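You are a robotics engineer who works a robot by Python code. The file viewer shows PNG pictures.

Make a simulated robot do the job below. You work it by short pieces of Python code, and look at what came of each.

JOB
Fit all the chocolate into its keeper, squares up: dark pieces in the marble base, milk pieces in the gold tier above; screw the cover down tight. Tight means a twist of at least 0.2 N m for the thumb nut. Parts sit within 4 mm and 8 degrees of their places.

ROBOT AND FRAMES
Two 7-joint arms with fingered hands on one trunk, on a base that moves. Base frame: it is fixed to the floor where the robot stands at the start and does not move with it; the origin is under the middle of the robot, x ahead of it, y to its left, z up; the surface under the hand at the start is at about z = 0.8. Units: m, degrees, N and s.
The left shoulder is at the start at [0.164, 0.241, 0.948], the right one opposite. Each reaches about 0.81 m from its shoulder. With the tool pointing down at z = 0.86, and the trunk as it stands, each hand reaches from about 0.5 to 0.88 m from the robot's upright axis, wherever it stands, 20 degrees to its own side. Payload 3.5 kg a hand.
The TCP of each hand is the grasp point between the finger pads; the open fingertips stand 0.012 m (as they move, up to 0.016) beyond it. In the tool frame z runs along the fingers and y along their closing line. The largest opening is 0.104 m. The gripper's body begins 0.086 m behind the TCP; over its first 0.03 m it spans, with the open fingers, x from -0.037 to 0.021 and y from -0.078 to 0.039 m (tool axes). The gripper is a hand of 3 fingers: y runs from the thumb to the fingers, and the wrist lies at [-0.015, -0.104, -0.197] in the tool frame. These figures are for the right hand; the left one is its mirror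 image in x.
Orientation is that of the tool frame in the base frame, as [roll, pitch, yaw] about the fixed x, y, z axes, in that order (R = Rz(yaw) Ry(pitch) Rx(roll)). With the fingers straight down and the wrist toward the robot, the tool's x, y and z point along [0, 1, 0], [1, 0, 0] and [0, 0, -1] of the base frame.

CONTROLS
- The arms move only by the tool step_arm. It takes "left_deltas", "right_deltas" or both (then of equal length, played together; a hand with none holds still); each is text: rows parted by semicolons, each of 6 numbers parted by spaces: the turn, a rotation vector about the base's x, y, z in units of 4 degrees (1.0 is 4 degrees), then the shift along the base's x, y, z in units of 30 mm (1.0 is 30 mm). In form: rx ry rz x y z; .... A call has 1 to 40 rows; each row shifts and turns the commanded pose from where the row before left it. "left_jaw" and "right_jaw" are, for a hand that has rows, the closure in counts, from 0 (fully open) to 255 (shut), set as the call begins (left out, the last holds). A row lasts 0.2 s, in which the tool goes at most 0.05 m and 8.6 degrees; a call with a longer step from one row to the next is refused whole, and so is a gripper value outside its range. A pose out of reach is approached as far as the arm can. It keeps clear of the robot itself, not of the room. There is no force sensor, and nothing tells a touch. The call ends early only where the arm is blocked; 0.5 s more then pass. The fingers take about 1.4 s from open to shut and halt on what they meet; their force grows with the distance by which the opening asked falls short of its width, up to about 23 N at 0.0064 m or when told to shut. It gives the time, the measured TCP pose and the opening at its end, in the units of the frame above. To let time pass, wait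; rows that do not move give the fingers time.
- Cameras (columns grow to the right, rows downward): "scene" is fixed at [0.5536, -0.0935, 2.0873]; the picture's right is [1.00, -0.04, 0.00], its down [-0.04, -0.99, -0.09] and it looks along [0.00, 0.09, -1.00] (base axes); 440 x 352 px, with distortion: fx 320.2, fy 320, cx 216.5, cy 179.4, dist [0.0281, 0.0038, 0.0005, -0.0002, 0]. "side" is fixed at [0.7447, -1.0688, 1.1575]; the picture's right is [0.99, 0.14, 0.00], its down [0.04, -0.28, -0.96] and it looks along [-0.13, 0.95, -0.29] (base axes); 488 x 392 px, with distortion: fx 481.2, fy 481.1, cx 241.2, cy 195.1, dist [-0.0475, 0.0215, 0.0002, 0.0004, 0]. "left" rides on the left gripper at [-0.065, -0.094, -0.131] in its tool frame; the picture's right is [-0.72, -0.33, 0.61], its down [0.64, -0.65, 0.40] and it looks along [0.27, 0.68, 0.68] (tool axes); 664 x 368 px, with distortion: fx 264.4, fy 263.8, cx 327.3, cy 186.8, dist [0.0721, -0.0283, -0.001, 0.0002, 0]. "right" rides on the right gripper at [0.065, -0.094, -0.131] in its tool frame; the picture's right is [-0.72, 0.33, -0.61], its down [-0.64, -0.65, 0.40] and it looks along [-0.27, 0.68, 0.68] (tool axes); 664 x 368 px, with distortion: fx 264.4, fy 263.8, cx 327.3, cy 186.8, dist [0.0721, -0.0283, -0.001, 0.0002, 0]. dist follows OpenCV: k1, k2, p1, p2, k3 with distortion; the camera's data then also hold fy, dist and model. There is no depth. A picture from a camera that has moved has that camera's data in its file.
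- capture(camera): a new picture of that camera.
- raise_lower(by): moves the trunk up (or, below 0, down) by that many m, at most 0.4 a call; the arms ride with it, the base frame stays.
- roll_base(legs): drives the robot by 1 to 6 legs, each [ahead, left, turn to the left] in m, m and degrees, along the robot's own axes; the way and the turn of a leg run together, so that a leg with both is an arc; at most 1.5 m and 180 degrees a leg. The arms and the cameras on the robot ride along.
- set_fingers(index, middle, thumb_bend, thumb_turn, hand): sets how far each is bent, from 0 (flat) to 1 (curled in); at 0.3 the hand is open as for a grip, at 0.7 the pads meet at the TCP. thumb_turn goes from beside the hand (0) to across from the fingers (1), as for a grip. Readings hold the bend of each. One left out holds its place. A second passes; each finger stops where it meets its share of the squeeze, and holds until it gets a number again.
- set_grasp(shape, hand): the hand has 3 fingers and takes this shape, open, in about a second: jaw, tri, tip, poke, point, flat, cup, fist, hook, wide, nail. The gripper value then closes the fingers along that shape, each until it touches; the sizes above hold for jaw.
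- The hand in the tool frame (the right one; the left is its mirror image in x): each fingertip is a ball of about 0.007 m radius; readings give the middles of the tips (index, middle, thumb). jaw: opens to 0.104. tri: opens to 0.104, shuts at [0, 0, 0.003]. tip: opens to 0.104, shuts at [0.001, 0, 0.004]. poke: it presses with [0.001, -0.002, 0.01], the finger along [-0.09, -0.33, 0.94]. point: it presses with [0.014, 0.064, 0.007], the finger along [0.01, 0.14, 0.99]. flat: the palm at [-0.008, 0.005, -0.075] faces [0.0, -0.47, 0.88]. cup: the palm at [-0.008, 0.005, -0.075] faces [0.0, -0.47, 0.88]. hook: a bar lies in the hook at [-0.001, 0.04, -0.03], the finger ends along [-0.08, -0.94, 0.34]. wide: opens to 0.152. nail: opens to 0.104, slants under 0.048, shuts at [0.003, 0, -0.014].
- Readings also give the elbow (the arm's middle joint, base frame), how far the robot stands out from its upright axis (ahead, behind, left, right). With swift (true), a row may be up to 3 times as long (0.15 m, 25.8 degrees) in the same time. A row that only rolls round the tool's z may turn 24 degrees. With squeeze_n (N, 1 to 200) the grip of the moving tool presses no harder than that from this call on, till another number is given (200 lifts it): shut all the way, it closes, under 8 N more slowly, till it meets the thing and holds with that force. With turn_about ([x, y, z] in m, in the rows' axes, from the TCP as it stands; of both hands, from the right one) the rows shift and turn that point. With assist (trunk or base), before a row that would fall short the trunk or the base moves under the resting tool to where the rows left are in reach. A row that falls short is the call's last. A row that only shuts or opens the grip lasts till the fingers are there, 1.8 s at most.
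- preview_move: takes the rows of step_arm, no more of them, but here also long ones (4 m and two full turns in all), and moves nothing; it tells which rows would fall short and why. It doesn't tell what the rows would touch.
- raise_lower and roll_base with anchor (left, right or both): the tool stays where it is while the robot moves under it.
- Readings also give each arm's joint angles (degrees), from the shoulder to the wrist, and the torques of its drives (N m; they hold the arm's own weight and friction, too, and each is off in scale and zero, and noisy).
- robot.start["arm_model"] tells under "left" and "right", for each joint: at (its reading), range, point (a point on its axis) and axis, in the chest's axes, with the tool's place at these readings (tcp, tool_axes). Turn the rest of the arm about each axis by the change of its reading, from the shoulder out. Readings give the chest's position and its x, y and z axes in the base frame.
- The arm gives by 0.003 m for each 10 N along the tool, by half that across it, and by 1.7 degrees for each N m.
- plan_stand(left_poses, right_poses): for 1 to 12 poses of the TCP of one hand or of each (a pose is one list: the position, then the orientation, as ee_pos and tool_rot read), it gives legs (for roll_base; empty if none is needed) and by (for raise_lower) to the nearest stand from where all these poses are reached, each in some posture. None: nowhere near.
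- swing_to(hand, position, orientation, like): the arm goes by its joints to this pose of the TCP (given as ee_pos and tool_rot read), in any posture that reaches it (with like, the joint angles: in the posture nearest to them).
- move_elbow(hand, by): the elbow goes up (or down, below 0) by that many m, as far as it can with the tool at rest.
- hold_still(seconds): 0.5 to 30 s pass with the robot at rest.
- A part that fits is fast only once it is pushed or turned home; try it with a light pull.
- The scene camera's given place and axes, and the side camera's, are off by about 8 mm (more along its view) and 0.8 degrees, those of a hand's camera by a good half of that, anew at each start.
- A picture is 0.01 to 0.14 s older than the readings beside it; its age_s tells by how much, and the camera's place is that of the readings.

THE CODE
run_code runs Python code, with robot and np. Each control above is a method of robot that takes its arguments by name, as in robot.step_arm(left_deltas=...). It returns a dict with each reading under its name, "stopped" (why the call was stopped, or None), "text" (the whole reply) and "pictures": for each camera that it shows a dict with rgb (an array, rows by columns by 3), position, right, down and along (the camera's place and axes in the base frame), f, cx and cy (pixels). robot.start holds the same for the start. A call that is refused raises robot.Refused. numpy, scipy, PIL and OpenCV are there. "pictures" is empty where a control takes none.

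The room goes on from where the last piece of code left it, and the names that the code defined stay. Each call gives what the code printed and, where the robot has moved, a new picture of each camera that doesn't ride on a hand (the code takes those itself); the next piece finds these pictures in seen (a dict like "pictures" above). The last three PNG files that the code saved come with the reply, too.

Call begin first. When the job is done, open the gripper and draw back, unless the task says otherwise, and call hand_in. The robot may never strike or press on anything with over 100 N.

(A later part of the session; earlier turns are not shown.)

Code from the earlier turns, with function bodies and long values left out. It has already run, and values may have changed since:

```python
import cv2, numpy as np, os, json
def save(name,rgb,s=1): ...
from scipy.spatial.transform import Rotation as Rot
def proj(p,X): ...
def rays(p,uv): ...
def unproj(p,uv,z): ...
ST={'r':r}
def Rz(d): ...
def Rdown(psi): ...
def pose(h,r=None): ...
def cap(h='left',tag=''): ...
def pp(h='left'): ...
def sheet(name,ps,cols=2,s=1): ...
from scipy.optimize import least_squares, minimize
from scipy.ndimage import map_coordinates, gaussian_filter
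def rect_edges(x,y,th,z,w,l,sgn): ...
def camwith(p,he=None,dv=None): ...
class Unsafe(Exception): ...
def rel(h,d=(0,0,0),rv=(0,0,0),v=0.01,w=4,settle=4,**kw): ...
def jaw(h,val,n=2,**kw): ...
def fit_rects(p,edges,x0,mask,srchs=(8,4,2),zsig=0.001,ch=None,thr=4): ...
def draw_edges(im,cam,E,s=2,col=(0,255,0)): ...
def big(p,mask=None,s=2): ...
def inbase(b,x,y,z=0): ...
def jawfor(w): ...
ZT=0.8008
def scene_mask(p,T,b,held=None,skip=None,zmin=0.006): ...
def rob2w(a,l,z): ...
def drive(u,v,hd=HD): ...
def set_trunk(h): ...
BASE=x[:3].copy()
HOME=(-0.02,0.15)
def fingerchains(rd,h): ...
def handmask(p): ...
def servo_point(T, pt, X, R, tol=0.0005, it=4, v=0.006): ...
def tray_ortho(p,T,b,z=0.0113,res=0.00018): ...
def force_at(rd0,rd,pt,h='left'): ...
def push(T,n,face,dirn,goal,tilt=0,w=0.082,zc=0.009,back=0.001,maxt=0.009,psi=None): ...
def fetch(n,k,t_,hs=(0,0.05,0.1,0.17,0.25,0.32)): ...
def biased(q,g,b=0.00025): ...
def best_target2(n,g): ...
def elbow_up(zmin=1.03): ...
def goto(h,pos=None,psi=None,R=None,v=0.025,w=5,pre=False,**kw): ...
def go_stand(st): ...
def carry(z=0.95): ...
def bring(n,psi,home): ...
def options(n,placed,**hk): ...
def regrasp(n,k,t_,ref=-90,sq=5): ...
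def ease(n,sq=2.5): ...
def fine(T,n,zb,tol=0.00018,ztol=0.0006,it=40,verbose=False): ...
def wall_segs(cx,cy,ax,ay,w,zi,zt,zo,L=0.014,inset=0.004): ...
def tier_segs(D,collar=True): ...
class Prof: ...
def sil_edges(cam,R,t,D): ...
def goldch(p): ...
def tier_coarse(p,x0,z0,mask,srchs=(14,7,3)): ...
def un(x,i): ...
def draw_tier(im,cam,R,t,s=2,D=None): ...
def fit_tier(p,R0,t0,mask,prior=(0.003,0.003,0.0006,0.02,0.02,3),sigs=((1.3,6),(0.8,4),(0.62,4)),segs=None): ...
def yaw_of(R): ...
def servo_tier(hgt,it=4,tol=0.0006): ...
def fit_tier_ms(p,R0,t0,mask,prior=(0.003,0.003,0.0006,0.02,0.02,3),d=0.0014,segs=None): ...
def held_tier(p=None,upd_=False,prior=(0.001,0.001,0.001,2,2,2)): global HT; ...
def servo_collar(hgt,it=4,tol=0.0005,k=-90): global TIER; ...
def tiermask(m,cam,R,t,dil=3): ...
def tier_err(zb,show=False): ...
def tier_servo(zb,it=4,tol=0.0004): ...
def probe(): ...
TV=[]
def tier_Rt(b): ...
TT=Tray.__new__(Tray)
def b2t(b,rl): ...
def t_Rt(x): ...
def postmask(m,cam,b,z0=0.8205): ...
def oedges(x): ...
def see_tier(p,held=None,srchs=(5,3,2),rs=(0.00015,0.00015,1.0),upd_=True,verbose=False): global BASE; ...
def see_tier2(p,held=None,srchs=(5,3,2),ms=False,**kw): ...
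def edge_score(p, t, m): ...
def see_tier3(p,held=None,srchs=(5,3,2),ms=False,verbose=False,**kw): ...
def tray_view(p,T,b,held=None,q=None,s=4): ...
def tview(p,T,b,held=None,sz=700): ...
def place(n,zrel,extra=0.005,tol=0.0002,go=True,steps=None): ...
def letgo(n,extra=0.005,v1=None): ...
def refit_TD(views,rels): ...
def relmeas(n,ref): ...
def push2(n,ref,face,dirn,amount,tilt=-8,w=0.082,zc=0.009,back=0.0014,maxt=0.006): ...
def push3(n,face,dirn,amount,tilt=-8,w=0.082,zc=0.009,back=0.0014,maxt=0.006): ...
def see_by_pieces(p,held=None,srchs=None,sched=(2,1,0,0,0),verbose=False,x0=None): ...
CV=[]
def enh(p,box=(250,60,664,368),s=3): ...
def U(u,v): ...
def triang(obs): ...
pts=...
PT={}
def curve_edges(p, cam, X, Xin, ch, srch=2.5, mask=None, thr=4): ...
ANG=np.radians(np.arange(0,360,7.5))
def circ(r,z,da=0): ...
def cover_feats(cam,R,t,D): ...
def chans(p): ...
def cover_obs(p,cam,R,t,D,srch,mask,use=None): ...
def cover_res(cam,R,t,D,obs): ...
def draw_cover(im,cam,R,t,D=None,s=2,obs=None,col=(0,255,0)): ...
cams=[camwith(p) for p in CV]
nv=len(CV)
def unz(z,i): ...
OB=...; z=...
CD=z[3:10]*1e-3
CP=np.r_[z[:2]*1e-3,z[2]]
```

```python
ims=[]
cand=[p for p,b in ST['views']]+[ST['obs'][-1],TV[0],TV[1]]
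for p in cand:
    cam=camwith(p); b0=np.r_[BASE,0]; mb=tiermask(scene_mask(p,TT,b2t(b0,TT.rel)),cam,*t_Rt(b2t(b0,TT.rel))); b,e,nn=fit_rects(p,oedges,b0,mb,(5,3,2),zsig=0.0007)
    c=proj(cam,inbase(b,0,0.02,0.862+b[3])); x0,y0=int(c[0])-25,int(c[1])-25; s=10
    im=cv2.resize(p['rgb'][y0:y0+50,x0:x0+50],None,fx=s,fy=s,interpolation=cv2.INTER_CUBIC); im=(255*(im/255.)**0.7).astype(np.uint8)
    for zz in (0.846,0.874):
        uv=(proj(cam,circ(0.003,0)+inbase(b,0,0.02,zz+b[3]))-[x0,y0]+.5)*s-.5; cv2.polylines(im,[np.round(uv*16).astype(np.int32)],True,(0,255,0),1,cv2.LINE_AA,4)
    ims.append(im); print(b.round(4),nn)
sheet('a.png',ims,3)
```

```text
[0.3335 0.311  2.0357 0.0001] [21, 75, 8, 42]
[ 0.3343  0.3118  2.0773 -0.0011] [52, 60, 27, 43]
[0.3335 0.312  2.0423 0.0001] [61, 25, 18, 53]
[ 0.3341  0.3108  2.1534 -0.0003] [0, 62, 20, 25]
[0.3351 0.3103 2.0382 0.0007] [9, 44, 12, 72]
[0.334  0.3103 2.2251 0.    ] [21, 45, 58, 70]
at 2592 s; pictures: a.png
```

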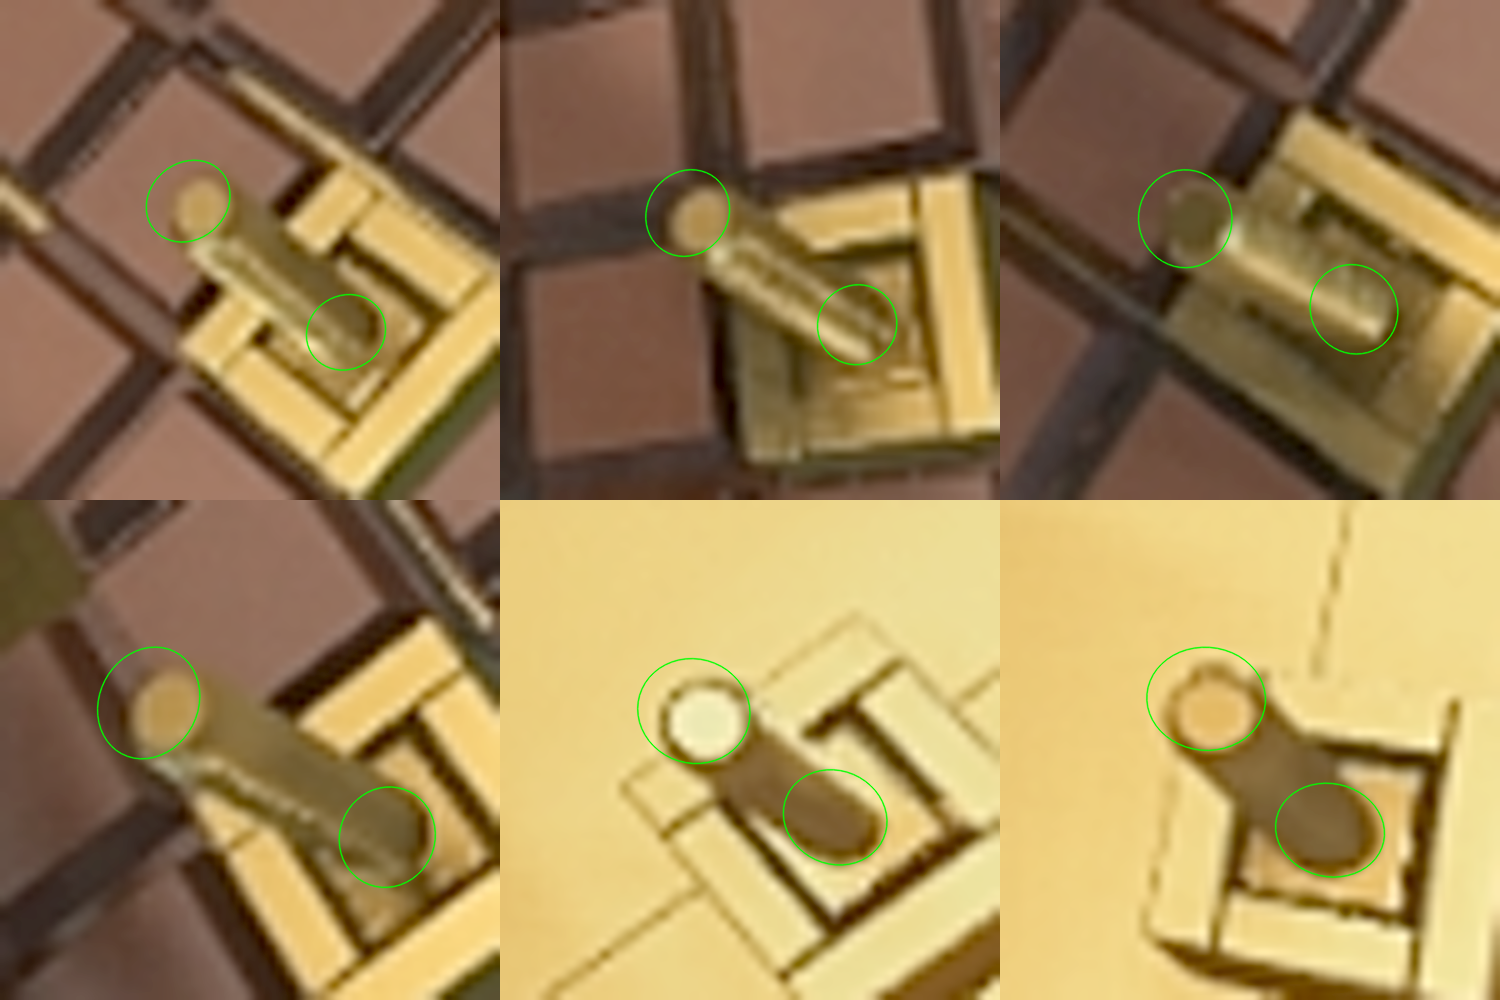

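```python
def fit_cover(p,R0,t0,prior=(0.003,0.003,0.0007,0.05,0.05,3),srchs=(5,3,2),mask=None,use=None):
    cam=camwith(p); mask=handmask(p) if mask is None else mask; x=np.zeros(6); pr=np.array(prior)*[1e3,1e3,1e3,1,1,1]; piv=np.array([0,0,CD[4]-0.004])
    def P_(x):
        R=Rot.from_rotvec(np.radians(x[3:])).as_matrix()@R0; return R,t0+R0@piv+x[:3]*1e-3-R@piv
    for srch in srchs:
        ob=cover_obs(p,cam,*P_(x),CD,srch,mask,use)
        x=least_squares(lambda x:np.r_[np.concatenate(cover_res(cam,*P_(x),CD,ob))/0.3,np.repeat(x/pr,4)*0.5],x,loss='cauchy').x
    r=cover_res(cam,*P_(x),CD,ob); ST['cob']=ob
    return P_(x)+(x,[len(o) for o in ob],float(np.median(np.abs(np.concatenate(r)))))
def servo_boss(h,tol=0.0006,it=4):
    global CP
    for k in range(it):
        p=cap(); cm=camwith(p); R,t,x,nn,e=fit_cover(p,Rz(CP[2]),np.r_[CP[:2],ZT]); yw=np.degrees(np.arctan2(R[1,0],R[0,0]))
        d=t+[0,0,CD[3]+h]-cm['TP']; rv=np.degrees(Rot.from_matrix(Rdown(yw-90)@cm['TR'].T).as_rotvec())
        if (np.abs(d).max()<tol and np.abs(rv).max()<0.5) or k==it-1: break
        rel('left',d,rv,v=0.006)
    print('boss servo',k,(d*1000).round(1),rv.round(1),x.round(1),nn,round(e,2)); return p,R,t
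goto('left',(CP[0],CP[1],0.885),7.67,v=0.012,left_jaw=jawfor(0.046))
p,R,t=servo_boss(0.035,tol=0.0015,it=3); p,R,t=servo_boss(0.0125); pp(); print(ST['r']['left_elbow'])
save('c1.png',draw_cover(big(p,s=3),camwith(p),R,t,s=3,obs=ST['cob'])[200:1104,650:1900])
```

```text
boss servo 1 [0.1 0.5 1. ] [-0.  -0.1 -0.1] [ 0.1  0.6 -0.8  0.  -0.  -0.1] [24, 15, 24, 6, 8, 31, 36] 0.14
boss servo 1 [ 0.5 -0.  -0.4] [-0.  -0.1  0.3] [-0.9  0.3 -0.8  0.   0.  -0.2] [25, 15, 24, 0, 7, 30, 36] 0.16
2597.7 [0.7739, -0.0522, 0.8365] [-180.0, 0.0, 97.2] [92.9, 7.3, -90.5, 38.2, 63.3, -51.3, 39.2] 0.0462
[0.4062, 0.0291, 1.0768]
at 2598 s; pictures: scene, side, c1.png
```

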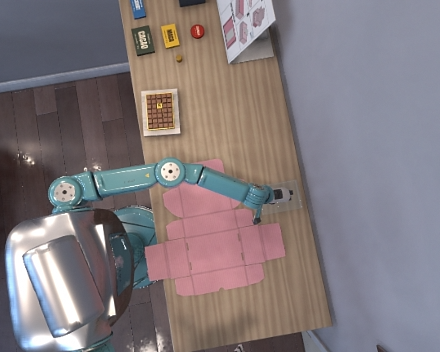

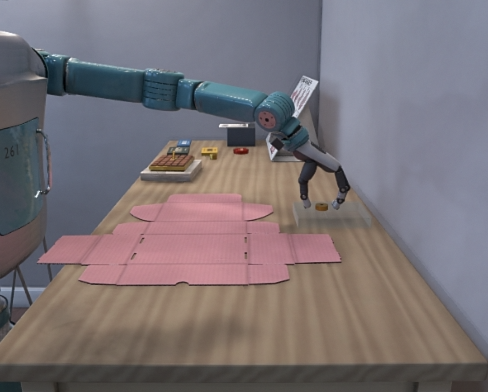

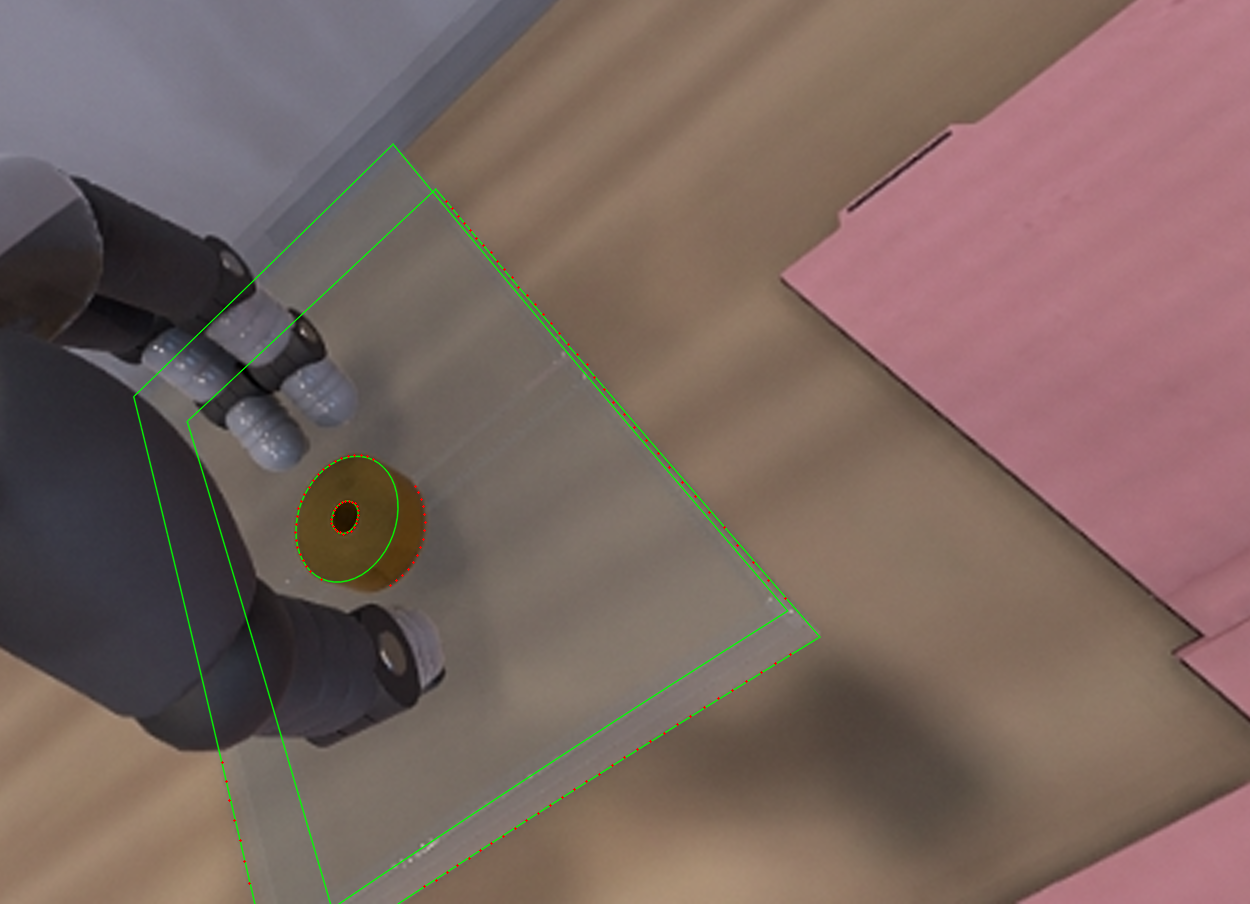

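```python
rd0=cap()['rd']
jaw('left',255,10,squeeze_n=2); rel('left',(0,0,-0.0022),v=0.001); print('F',force_at(rd0,cap()['rd'],np.zeros(3)).round(1))
r=jaw('left',255,6,squeeze_n=14); print(r['left_fingertips'],r['left_width'])
p=cap(); cm=camwith(p); R,t,x,nn,e=fit_cover(p,R,t); print(x.round(2),nn,e)
HC=(cm['TR'].T@R,cm['TR'].T@(t-cm['TP'])); print(HC[1]*1000)
def held_cover(p=None,upd_=False,prior=(0.001,0.001,0.001,2,2,2),srchs=(4,2.5,2),**kw):
    global HC
    p=p or cap(); cm=camwith(p); R,t,x,nn,e=fit_cover(p,cm['TR']@HC[0],cm['TP']+cm['TR']@HC[1],prior,srchs,**kw)
    print('cover in hand',x.round(2),nn,round(e,2),'tilt',np.degrees(R[:2,2]).round(2),p['rd']['left_width'])
    if upd_: HC=(cm['TR'].T@R,cm['TR'].T@(t-cm['TP']))
    return p,R,t
rel('left',(0,0,0.012),v=0.002); held_cover(upd_=True); robot.hold_still(seconds=2); p,R,t=held_cover(upd_=True); print('F',force_at(rd0,p['rd'],np.zeros(3)).round(1))
save('c1.png',draw_cover(big(p,s=3),camwith(p),R,t,s=3,obs=ST['cob'])[200:1104,650:1900])
```

```text
F [-0.3 -1.1 -2.9]
[[-0.0087, 0.0153, 0.0038], [0.0089, 0.0155, 0.0044], [0.0, -0.019, 0.0023]] 0.0216
[ 1.07  0.51  0.53  0.01 -0.    0.1 ] [2, 10, 23, 3, 9, 30, 36] 0.19298155175414466
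[-0.0685  0.1715 35.2504]
cover in hand [ 0.28 -0.44 -0.38 -1.63  0.21  3.07] [2, 11, 23, 6, 10, 30, 36] 0.16 tilt [0.25 1.66] 0.0205
cover in hand [ 0.01 -0.02 -0.    0.08 -0.    0.12] [2, 11, 23, 7, 10, 30, 36] 0.12 tilt [0.25 1.58] 0.0205
F [-0.1 -0.2  1.7]
at 2608 s; pictures: scene, side, c1.png
```

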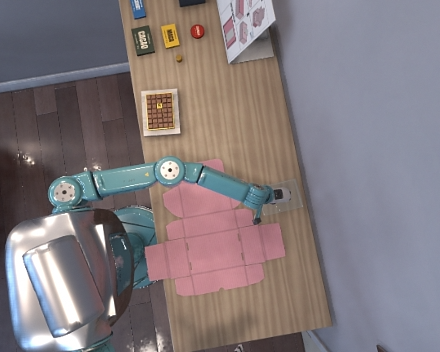

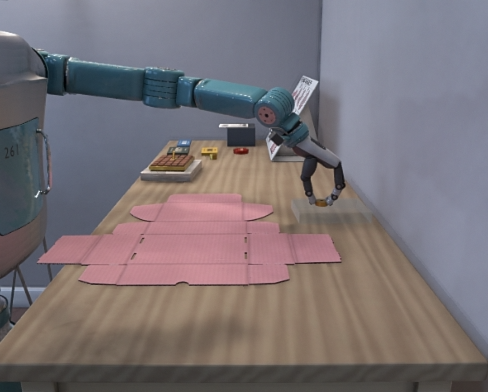

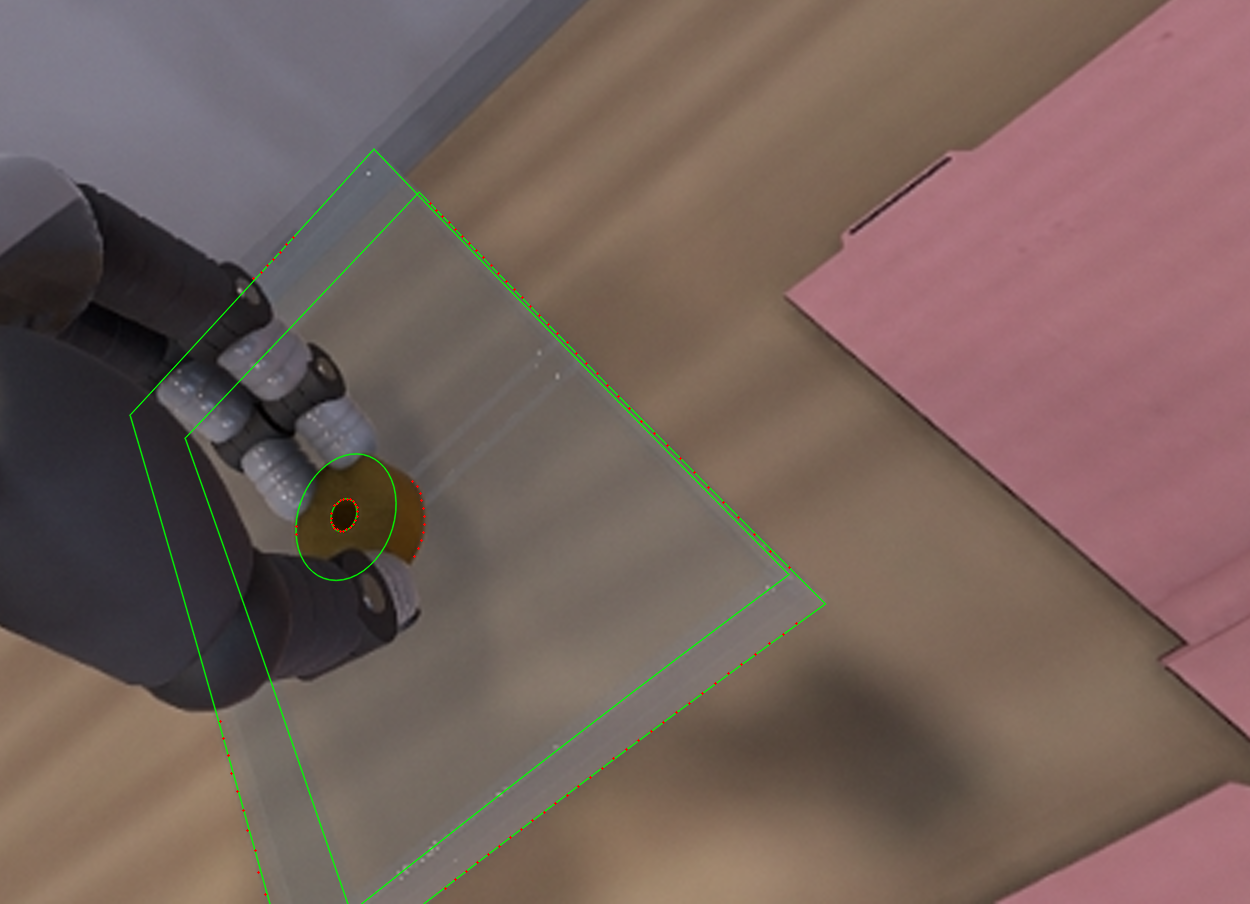

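```python
rel('left',(-0.02,0,0.09),v=0.01,settle=2); held_cover(upd_=True)
goto('left',rob2w(0.56,0.2,0.945),5,v=0.015,w=2); p,R,t=held_cover(upd_=True); pp()
set_trunk(0.32); held_cover(upd_=True); pp()
goto('left',rob2w(0.50,0.12,0.98),-30,v=0.015,w=2); p,R,t=held_cover(upd_=True); pp()
save('c1.png',draw_cover(big(p,s=2),camwith(p),R,t,s=2,obs=ST['cob']))
```

```text
cover in hand [ 0.21  0.39 -0.54 -0.38  1.11 -0.44] [3, 11, 23, 0, 10, 30, 27] 0.1 tilt [1.44 1.98] 0.0206
cover in hand [-0.18 -0.56  0.39  0.53 -0.55  1.38] [3, 10, 24, 16, 9, 30, 36] 0.13 tilt [0.83 1.41] 0.0206
2614.0 [0.5774, 0.0069, 0.9469] [-180.0, 0.0, 95.2] [104.4, 51.0, -88.7, 113.9, 60.3, -74.3, 63.6] 0.0206
trunk 0.32 left z 1.0945 elbow [0.2689, 0.1799, 1.2019]
cover in hand [-0.01 -0.16  0.09 -0.03  0.23  0.13] [3, 10, 24, 1, 9, 30, 29] 0.12 tilt [0.92 1.55] 0.0206
2616.4 [0.5774, 0.0048, 1.0945] [179.8, 0.0, 95.2] [73.4, 41.2, -57.8, 102.4, 49.4, -85.5, 47.1] 0.0206
cover in hand [-0.12 -0.35 -0.13  1.89 -0.51  0.93] [1, 11, 22, 15, 9, 29, 36] 0.14 tilt [ 1.42 -1.29] 0.02
2620.9 [0.5308, -0.0807, 0.9805] [-179.9, 0.1, 59.8] [60.3, 41.1, -63.7, 105.9, 54.1, -63.6, 20.4] 0.02
at 2621 s; pictures: scene, side, c1.png
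```

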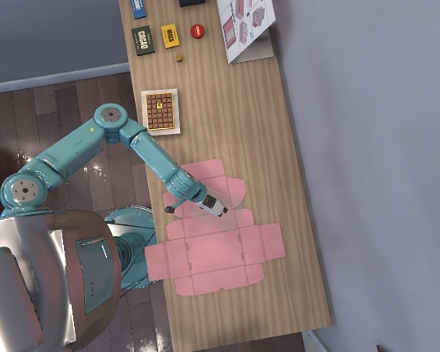

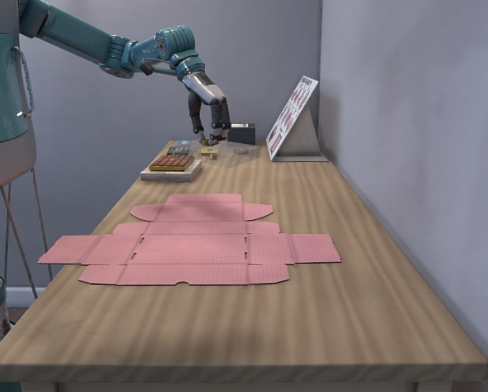

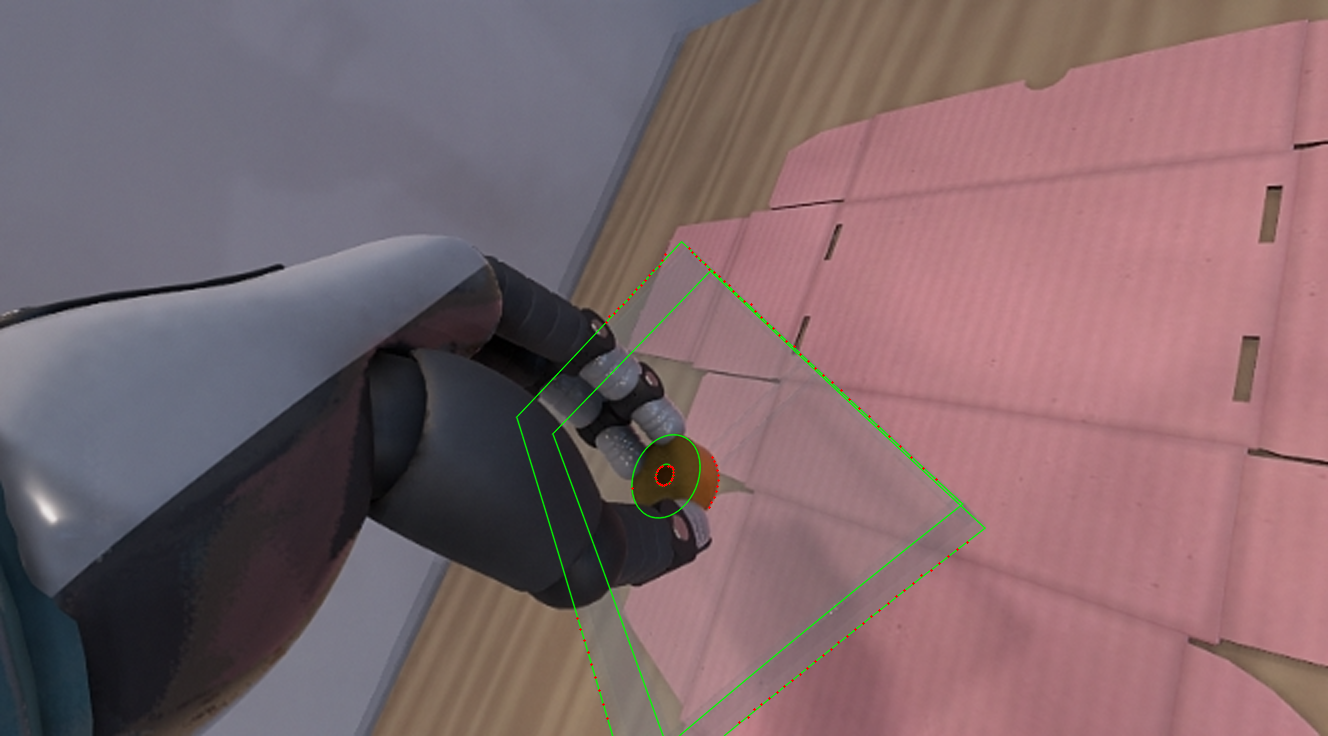

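```python
drive(*HOME); held_cover(upd_=True); pp()
goto('left',(0.50,0.27,0.94),-60,v=0.012,w=2); held_cover(upd_=True)
goto('left',(0.49,0.27,0.93),-92,v=0.012,w=2); held_cover(upd_=True); robot.hold_still(seconds=1); p,R,t=held_cover(upd_=True); pp(); print(np.degrees(np.arctan2(R[1,0],R[0,0])),HC[1]*1000)
save('c1.png',draw_cover(big(p,s=2),camwith(p),R,t,s=2,obs=ST['cob']))
```

```text
stand [-0.0208  0.1413] 9.4
cover in hand [-0.68 -0.06  0.49 -0.67 -0.34 -0.66] [2, 11, 24, 16, 9, 28, 35] 0.18 tilt [ 1.03 -0.67] 0.02
2624.5 [0.4355, 0.3412, 0.9803] [-179.9, 0.1, 60.4] [60.3, 41.1, -63.7, 105.9, 54.1, -63.7, 20.4] 0.02
cover in hand [ 0.3  -0.22 -0.33  0.02  0.14  1.53] [1, 11, 24, 15, 9, 30, 34] 0.16 tilt [ 0.69 -0.99] 0.0195
cover in hand [ 0.38 -0.18  0.01  0.74  0.34 -0.96] [0, 11, 23, 16, 9, 29, 36] 0.17 tilt [ 0.25 -2.03] 0.0197
cover in hand [ 0.1   0.   -0.13 -0.06  0.05  0.  ] [0, 10, 24, 16, 9, 29, 36] 0.16 tilt [ 0.31 -1.99] 0.0197
2632.9 [0.4896, 0.2698, 0.9284] [-179.9, 0.0, -2.5] [69.4, 8.4, -62.7, 43.2, 92.5, -76.5, -77.3] 0.0197
3.146389193523454 [-1.2146 -0.4924 35.7699]
at 2634 s; pictures: scene, side, c1.png
```

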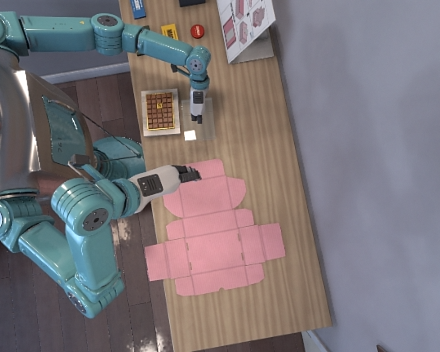

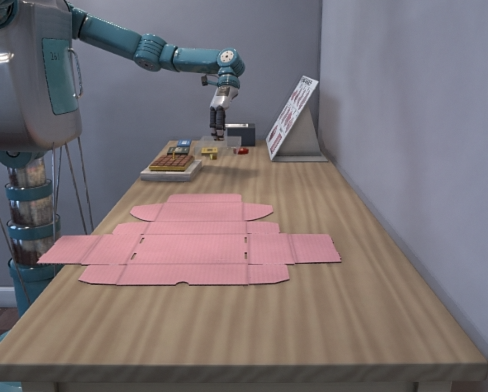

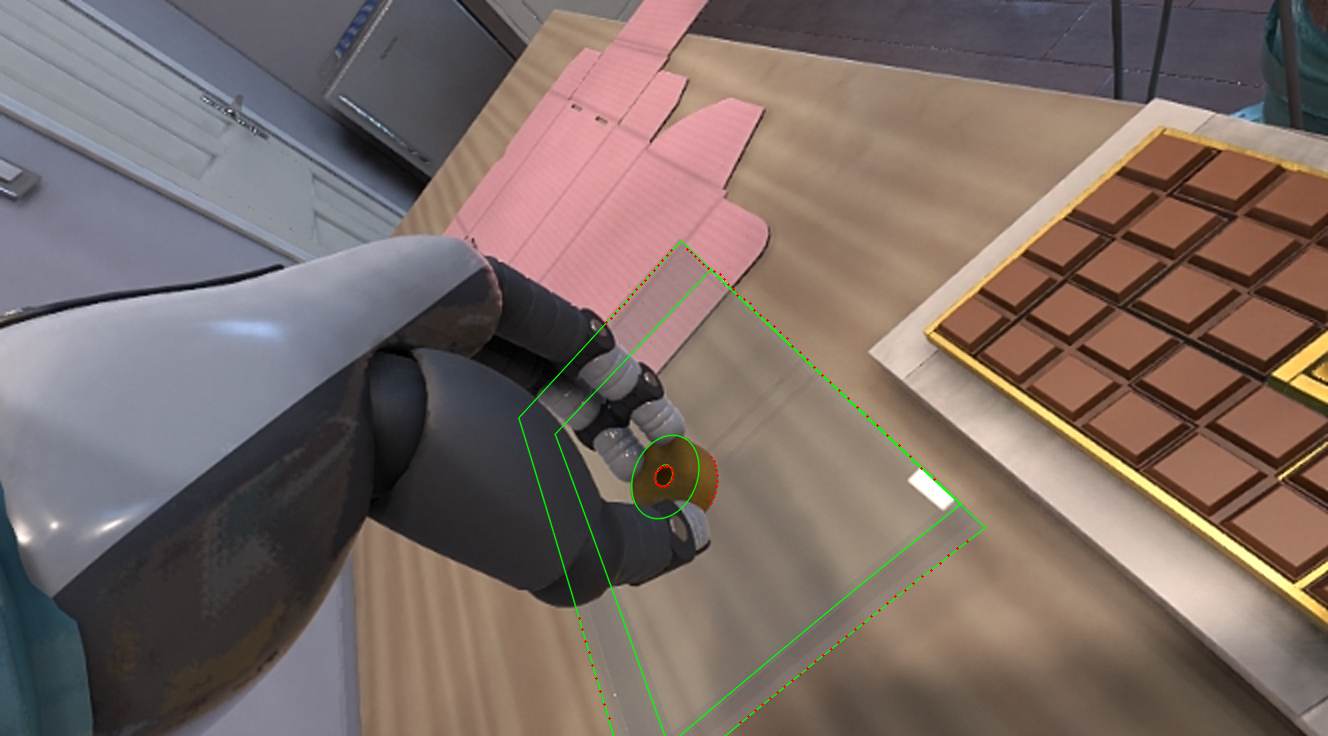

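```python
def bossmask(m,cam,R,t):
    X=np.vstack([circ(CD[5]+0.001,CD[3]),circ(CD[5]+0.001,CD[4])])@R.T+t; o=np.zeros_like(m); cv2.fillConvexPoly(o,cv2.convexHull(np.round(proj(cam,X)).astype(np.int32)),1); return m|o
_hm=handmask
def cover_err(zb,show=False,upd_=True,**kw):
    global handmask
    p,R,t=held_cover(upd_=upd_,**kw); cm=camwith(p); ob=ST['cob']
    handmask=lambda p_:bossmask(_hm(p_),cm,R,t)
    try: tt=see_by_pieces(p)
    finally: handmask=_hm
    mb=tiermask(bossmask(_hm(p),cm,R,t),cm,*t_Rt(tt)); b,e,nn=fit_rects(p,oedges,np.r_[BASE,0],mb,(4,3,2),zsig=0.0007)
    post_t=inbase(tt,-TT.rel[0],0.02-TT.rel[1],0.8266+tt[3]+zb); post_b=inbase(b,0,0.02,0.8266+b[3]+zb)
    bore=t+R@[0,0,CD[3]]-[0,0,CD[3]]; d=post_t-bore; rv=np.degrees(Rot.from_matrix(Rz(tt[2])@R.T).as_rotvec())
    print('  tier',tt.round(4),round(TT.score,1),'base',b.round(4),round(e,2),nn,'\n  err',(d*1000).round(2),'(by base',((post_b-bore)*1000).round(2),')',rv.round(2))
    if show:
        im=draw_cover(big(p,s=3),cm,R,t,s=3,obs=ob); draw_edges(im,cm,oedges(b),3,(255,255,0)); draw_edges(im,cm,rect_edges(tt[0],tt[1],tt[2],0.8416+tt[3],0.1058,0.1456,1),3,(0,60,255)); save('c1.png',im[250:1104,700:1800])
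    return d,rv,t+R@[0,0,CD[3]]-cm['TP'],p
p,R,t=held_cover(); cm=camwith(p); Rn=Rz(TT.pose[2])@R.T@cm['TR']; post=inbase(np.r_[BASE,0],0,0.02,0.8266+0.062)
goto('left',post-Rn@HC[1],R=Rn,v=0.012,w=2); pp(); d,rv,arm,p=cover_err(0.055,True)
```

```text
cover in hand [ 0.   -0.02  0.01 -0.01  0.06 -0.02] [0, 11, 24, 16, 9, 29, 36] 0.19 tilt [ 0.37 -1.97] 0.0197
2637.6 [0.3348, 0.3332, 0.9246] [178.2, -0.1, -3.1] [53.1, 42.7, -62.7, 98.7, 93.5, -69.2, -59.8] 0.0193
cover in hand [-0.19 -0.12 -0.14  0.66  1.   -0.47] [1, 11, 24, 15, 9, 29, 30] 0.14 tilt [ 1.31 -0.76] 0.0193
  tier [ 0.3348  0.3117  2.2247 -0.0007] 14.4 base [ 0.3342  0.3122  2.1015 -0.    ] 0.06 [2, 21, 27, 55] 
  err [-0.42 -0.06 -6.74] (by base [-0.56  0.11 -6.1 ] ) [-0.75 -1.31  0.35]
at 2638 s; pictures: scene, side, c1.png
```

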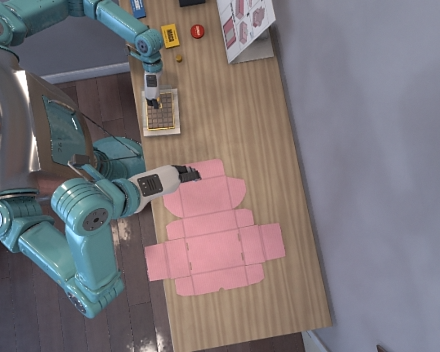

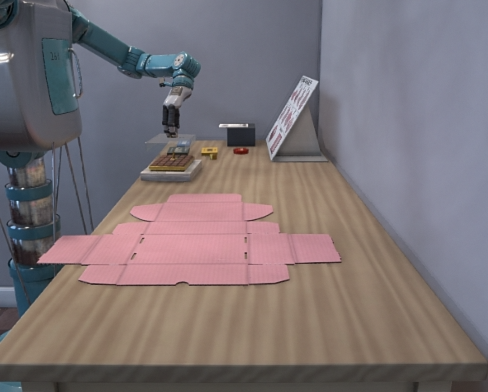

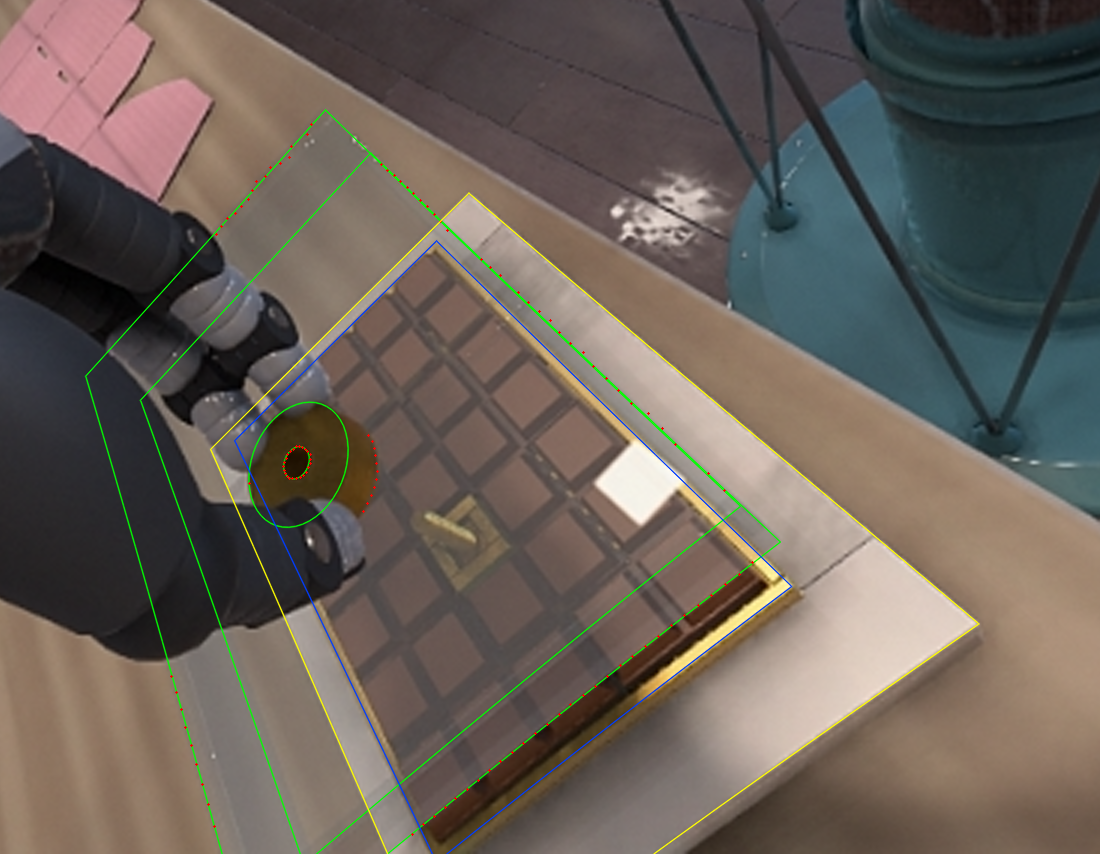

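```python
def cover_servo(zb,it=4,tol=0.0004,atol=0.5,**kw):
    for k in range(it):
        d,rv,arm,p=cover_err(zb,True,**kw)
        if(np.abs(d[:2]).max()<tol and abs(d[2])<0.001 and np.abs(rv).max()<atol) or k==it-1: break
        if np.abs(d[:2]).max()>0.004 or np.abs(rv).max()>4: raise Unsafe('cover servo')
        rv=rv*0.7; rel('left',d*np.where(np.abs(d)>0.0015,1,0.6)-np.cross(np.radians(rv),arm),rv,v=0.004)
    return d,rv,p
cover_servo(0.045,it=2); cover_servo(0.035,it=3); d,rv,p=cover_servo(0.029,it=4); rdA=p['rd']
```

```text
cover in hand [ 0.03 -0.03 -0.    0.15  0.07 -0.02] [1, 11, 24, 15, 9, 29, 33] 0.14 tilt [ 1.37 -0.91] 0.0193
  tier [ 0.3348  0.3117  2.221  -0.0007] 14.6 base [ 0.3342  0.3122  2.102  -0.    ] 0.06 [2, 21, 27, 55] 
  err [ -0.44  -0.04 -16.72] (by base [ -0.58   0.13 -16.1 ] ) [-0.9  -1.38  0.36]
cover in hand [-0.45  0.29 -0.2  -0.65 -0.48  2.01] [1, 11, 24, 14, 10, 28, 30] 0.17 tilt [-0.53  0.56] 0.0192
  tier [0.3344 0.3115 2.1734 0.0015] 16.3 base [ 0.3342  0.31    2.0423 -0.0001] 0.05 [2, 18, 29, 57] 
  err [-0.95  1.81  2.1 ] (by base [-0.76 -0.01  0.47] ) [ 0.56  0.52 -1.65]
cover in hand [-0.06  0.12  0.16 -0.28 -0.03 -0.02] [1, 11, 24, 15, 10, 29, 31] 0.21 tilt [-0.56  0.83] 0.0192
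  tier [0.3344 0.3115 2.1799 0.0015] 16.6 base [ 0.3342  0.31    2.0426 -0.0001] 0.05 [2, 18, 29, 57] 
  err [-0.89  1.75 -8.05] (by base [-0.7  -0.09 -9.69] ) [ 0.84  0.54 -1.62]
cover in hand [ 0.24  0.11  0.22 -0.39  0.23 -0.84] [1, 11, 23, 15, 9, 24, 33] 0.16 tilt [0.17 0.7 ] 0.0197
  tier [ 0.3344  0.3111  2.2234 -0.0009] 16.1 base [ 0.3339  0.3111  2.0354 -0.0008] 0.05 [2, 18, 30, 57] 
  err [-0.27 -0.98 -1.3 ] (by base [-0.33 -1.32 -1.26] ) [ 0.71 -0.17  0.28]
cover in hand [ 0.1  -0.03 -0.17  0.24  0.09 -0.16] [1, 11, 23, 13, 9, 23, 29] 0.18 tilt [ 0.16 -0.16] 0.0197
  tier [ 0.3354  0.3111  2.2554 -0.0003] 17.1 base [ 0.3349  0.311   2.0573 -0.0003] 0.06 [2, 18, 30, 57] 
  err [-0.36 -0.1  -0.67] (by base [-0.35 -0.51 -0.67] ) [-0.16 -0.16  0.44]
cover in hand [-0.03 -0.01  0.05 -0.03  0.04  0.04] [1, 11, 23, 14, 9, 20, 26] 0.15 tilt [ 0.2  -0.14] 0.0197
  tier [ 0.3354  0.311   2.2832 -0.0004] 16.9 base [ 0.3349  0.311   2.0592 -0.0003] 0.06 [2, 18, 30, 57] 
  err [-0.31 -0.18 -6.84] (by base [-0.32 -0.5  -6.72] ) [-0.13 -0.2   0.43]
cover in hand [ 0.23 -0.05 -0.2  -0.1  -0.39  0.25] [1, 11, 23, 15, 9, 29, 25] 0.18 tilt [-0.17 -0.04] 0.0192
  tier [ 0.335   0.3114  2.2041 -0.0008] 17.5 base [ 0.3346  0.3114  1.9964 -0.0007] 0.06 [2, 17, 33, 58] 
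  err [-1.   -0.43 -0.52] (by base [-1.01 -0.84 -0.5 ] ) [-0.04  0.17 -0.33]
cover in hand [-0.   -0.05 -0.04 -0.15 -0.07  0.09] [1, 11, 23, 15, 9, 30, 32] 0.18 tilt [-0.31  0.2 ] 0.0192
  tier [ 0.3348  0.311   2.2457 -0.0001] 18.4 base [ 0.3344  0.3106  2.0023 -0.0003] 0.07 [2, 17, 31, 58] 
  err [ 0.06 -0.17  0.36] (by base [ 0.1  -0.88  0.11] ) [ 0.2   0.3  -0.39]
at 2645 s; pictures: scene, side, c1.png
```

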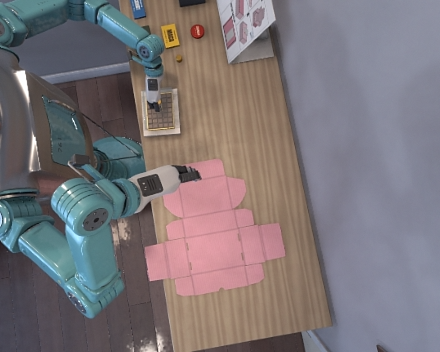

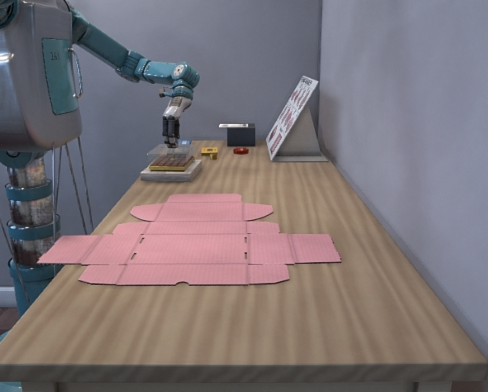

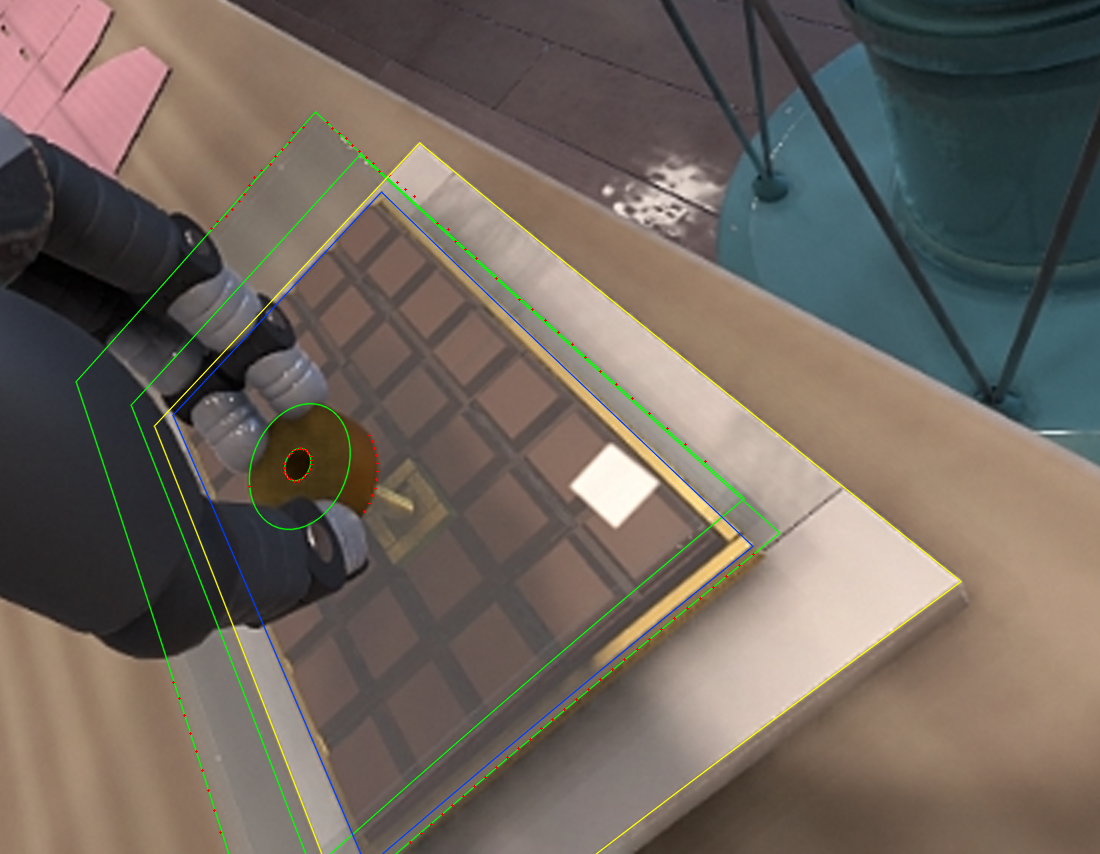

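```python
def cstep(dz,corr=True):
    global cd,crv,carm
    rv=crv*0.5*corr; lat=np.r_[np.clip(cd[:2]*0.5,-0.0006,0.0006)*corr,0]
    rel('left',lat+[0,0,dz]-np.cross(np.radians(rv),carm),rv,v=0.0012)
    cd,crv,carm,p=cover_err(0,True); F=force_at(rdA,p['rd'],np.zeros(3)); print('==> zb %.1f'%(-cd[2]*1000),'F',F.round(1)); return -cd[2],F
cd,crv,carm,p=cover_err(0); cd[1]-=0.0004
for k in range(6):
    zb,F=cstep(-0.003)
    if F[2]<-2 or np.abs(F[:2]).max()>2.5 or np.abs(crv).max()>2 or zb<0.0125: break
```

```text
cover in hand [-0.02  0.    0.04  0.05  0.04  0.03] [1, 11, 23, 15, 9, 29, 31] 0.17 tilt [-0.27  0.15] 0.0192
  tier [ 0.3348  0.311   2.2379 -0.    ] 18.4 base [ 0.3344  0.3106  2.0023 -0.0004] 0.07 [2, 17, 31, 58] 
  err [  0.08  -0.15 -28.62] (by base [  0.13  -0.89 -28.94] ) [ 0.15  0.27 -0.42]
cover in hand [-0.28 -0.15 -0.29  0.37  0.9  -0.93] [3, 11, 24, 16, 9, 20, 31] 0.14 tilt [ 0.82 -0.36] 0.0188
  tier [0.3348 0.3115 2.3576 0.0002] 13.8 base [0.3343 0.3114 2.1588 0.0002] 0.06 [2, 18, 33, 58] 
  err [  0.34   0.4  -24.4 ] (by base [  0.27  -0.07 -24.43] ) [-0.35 -0.82  0.99]
==> zb 24.4 F [-0.1  0.2  0.2]
cover in hand [0.   0.23 0.12 0.   0.07 0.01] [2, 11, 24, 13, 9, 19, 29] 0.15 tilt [0.33 0.08] 0.0188
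  tier [0.3348 0.3119 2.3078 0.0015] 15.5 base [0.3346 0.3105 2.0657 0.0002] 0.06 [2, 17, 30, 59] 
  err [ -0.42   1.52 -20.41] (by base [ -0.2   -0.23 -21.71] ) [ 0.08 -0.33  0.53]
==> zb 20.4 F [-0.3  0.2  0. ]
cover in hand [-0.22 -0.17  0.23  0.54 -0.28  0.03] [2, 11, 24, 15, 10, 19, 30] 0.18 tilt [ 0.03 -0.52] 0.0187
  tier [0.3353 0.3116 2.6153 0.0006] 12.6 base [ 0.3351  0.3109  2.11   -0.0001] 0.07 [2, 18, 31, 59] 
  err [  0.36   0.68 -19.51] (by base [  0.74  -0.27 -20.12] ) [-0.52 -0.03  0.25]
==> zb 19.5 F [-0.4  0.2 -0.2]
cover in hand [-0.08 -0.3   0.03 -0.11  0.31  0.28] [1, 11, 24, 14, 10, 29, 27] 0.2 tilt [ 0.36 -0.28] 0.0187
  tier [ 0.3349  0.3112  2.197  -0.0002] 12.2 base [ 0.3344  0.3111  1.9818 -0.0002] 0.07 [2, 17, 32, 59] 
  err [ -0.22  -0.48 -16.42] (by base [ -0.27  -0.9  -16.42] ) [-0.28 -0.36 -0.3 ]
==> zb 16.4 F [ 0.4  1.9 -1.1]
cover in hand [ 0.19  0.08 -0.35  0.27 -1.42  0.01] [1, 11, 24, 15, 10, 28, 31] 0.17 tilt [-1.15 -0.17] 0.0187
  tier [0.3347 0.3111 2.3229 0.0005] 10.4 base [0.3342 0.3108 2.0382 0.0005] 0.06 [2, 17, 33, 59] 
  err [  0.49   0.69 -12.94] (by base [  0.51  -0.   -13.01] ) [-0.17  1.15 -0.25]
==> zb 12.9 F [-0.4  0.1 -0.2]
cover in hand [ 0.14 -0.19 -0.15 -1.01 -0.84  0.56] [2, 11, 23, 14, 9, 29, 24] 0.16 tilt [-1.48  0.85] 0.0187
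  tier [0.3347 0.3111 2.3725 0.    ] 11.7 base [0.3341 0.311  2.0363 0.0002] 0.07 [2, 17, 32, 59] 
  err [ -0.11  -0.04 -11.88] (by base [ -0.14  -0.4  -11.69] ) [ 0.85  1.47 -0.66]
==> zb 11.9 F [-1.3  2.4 -1.7]
at 2654 s; pictures: scene, side, c1.png
```

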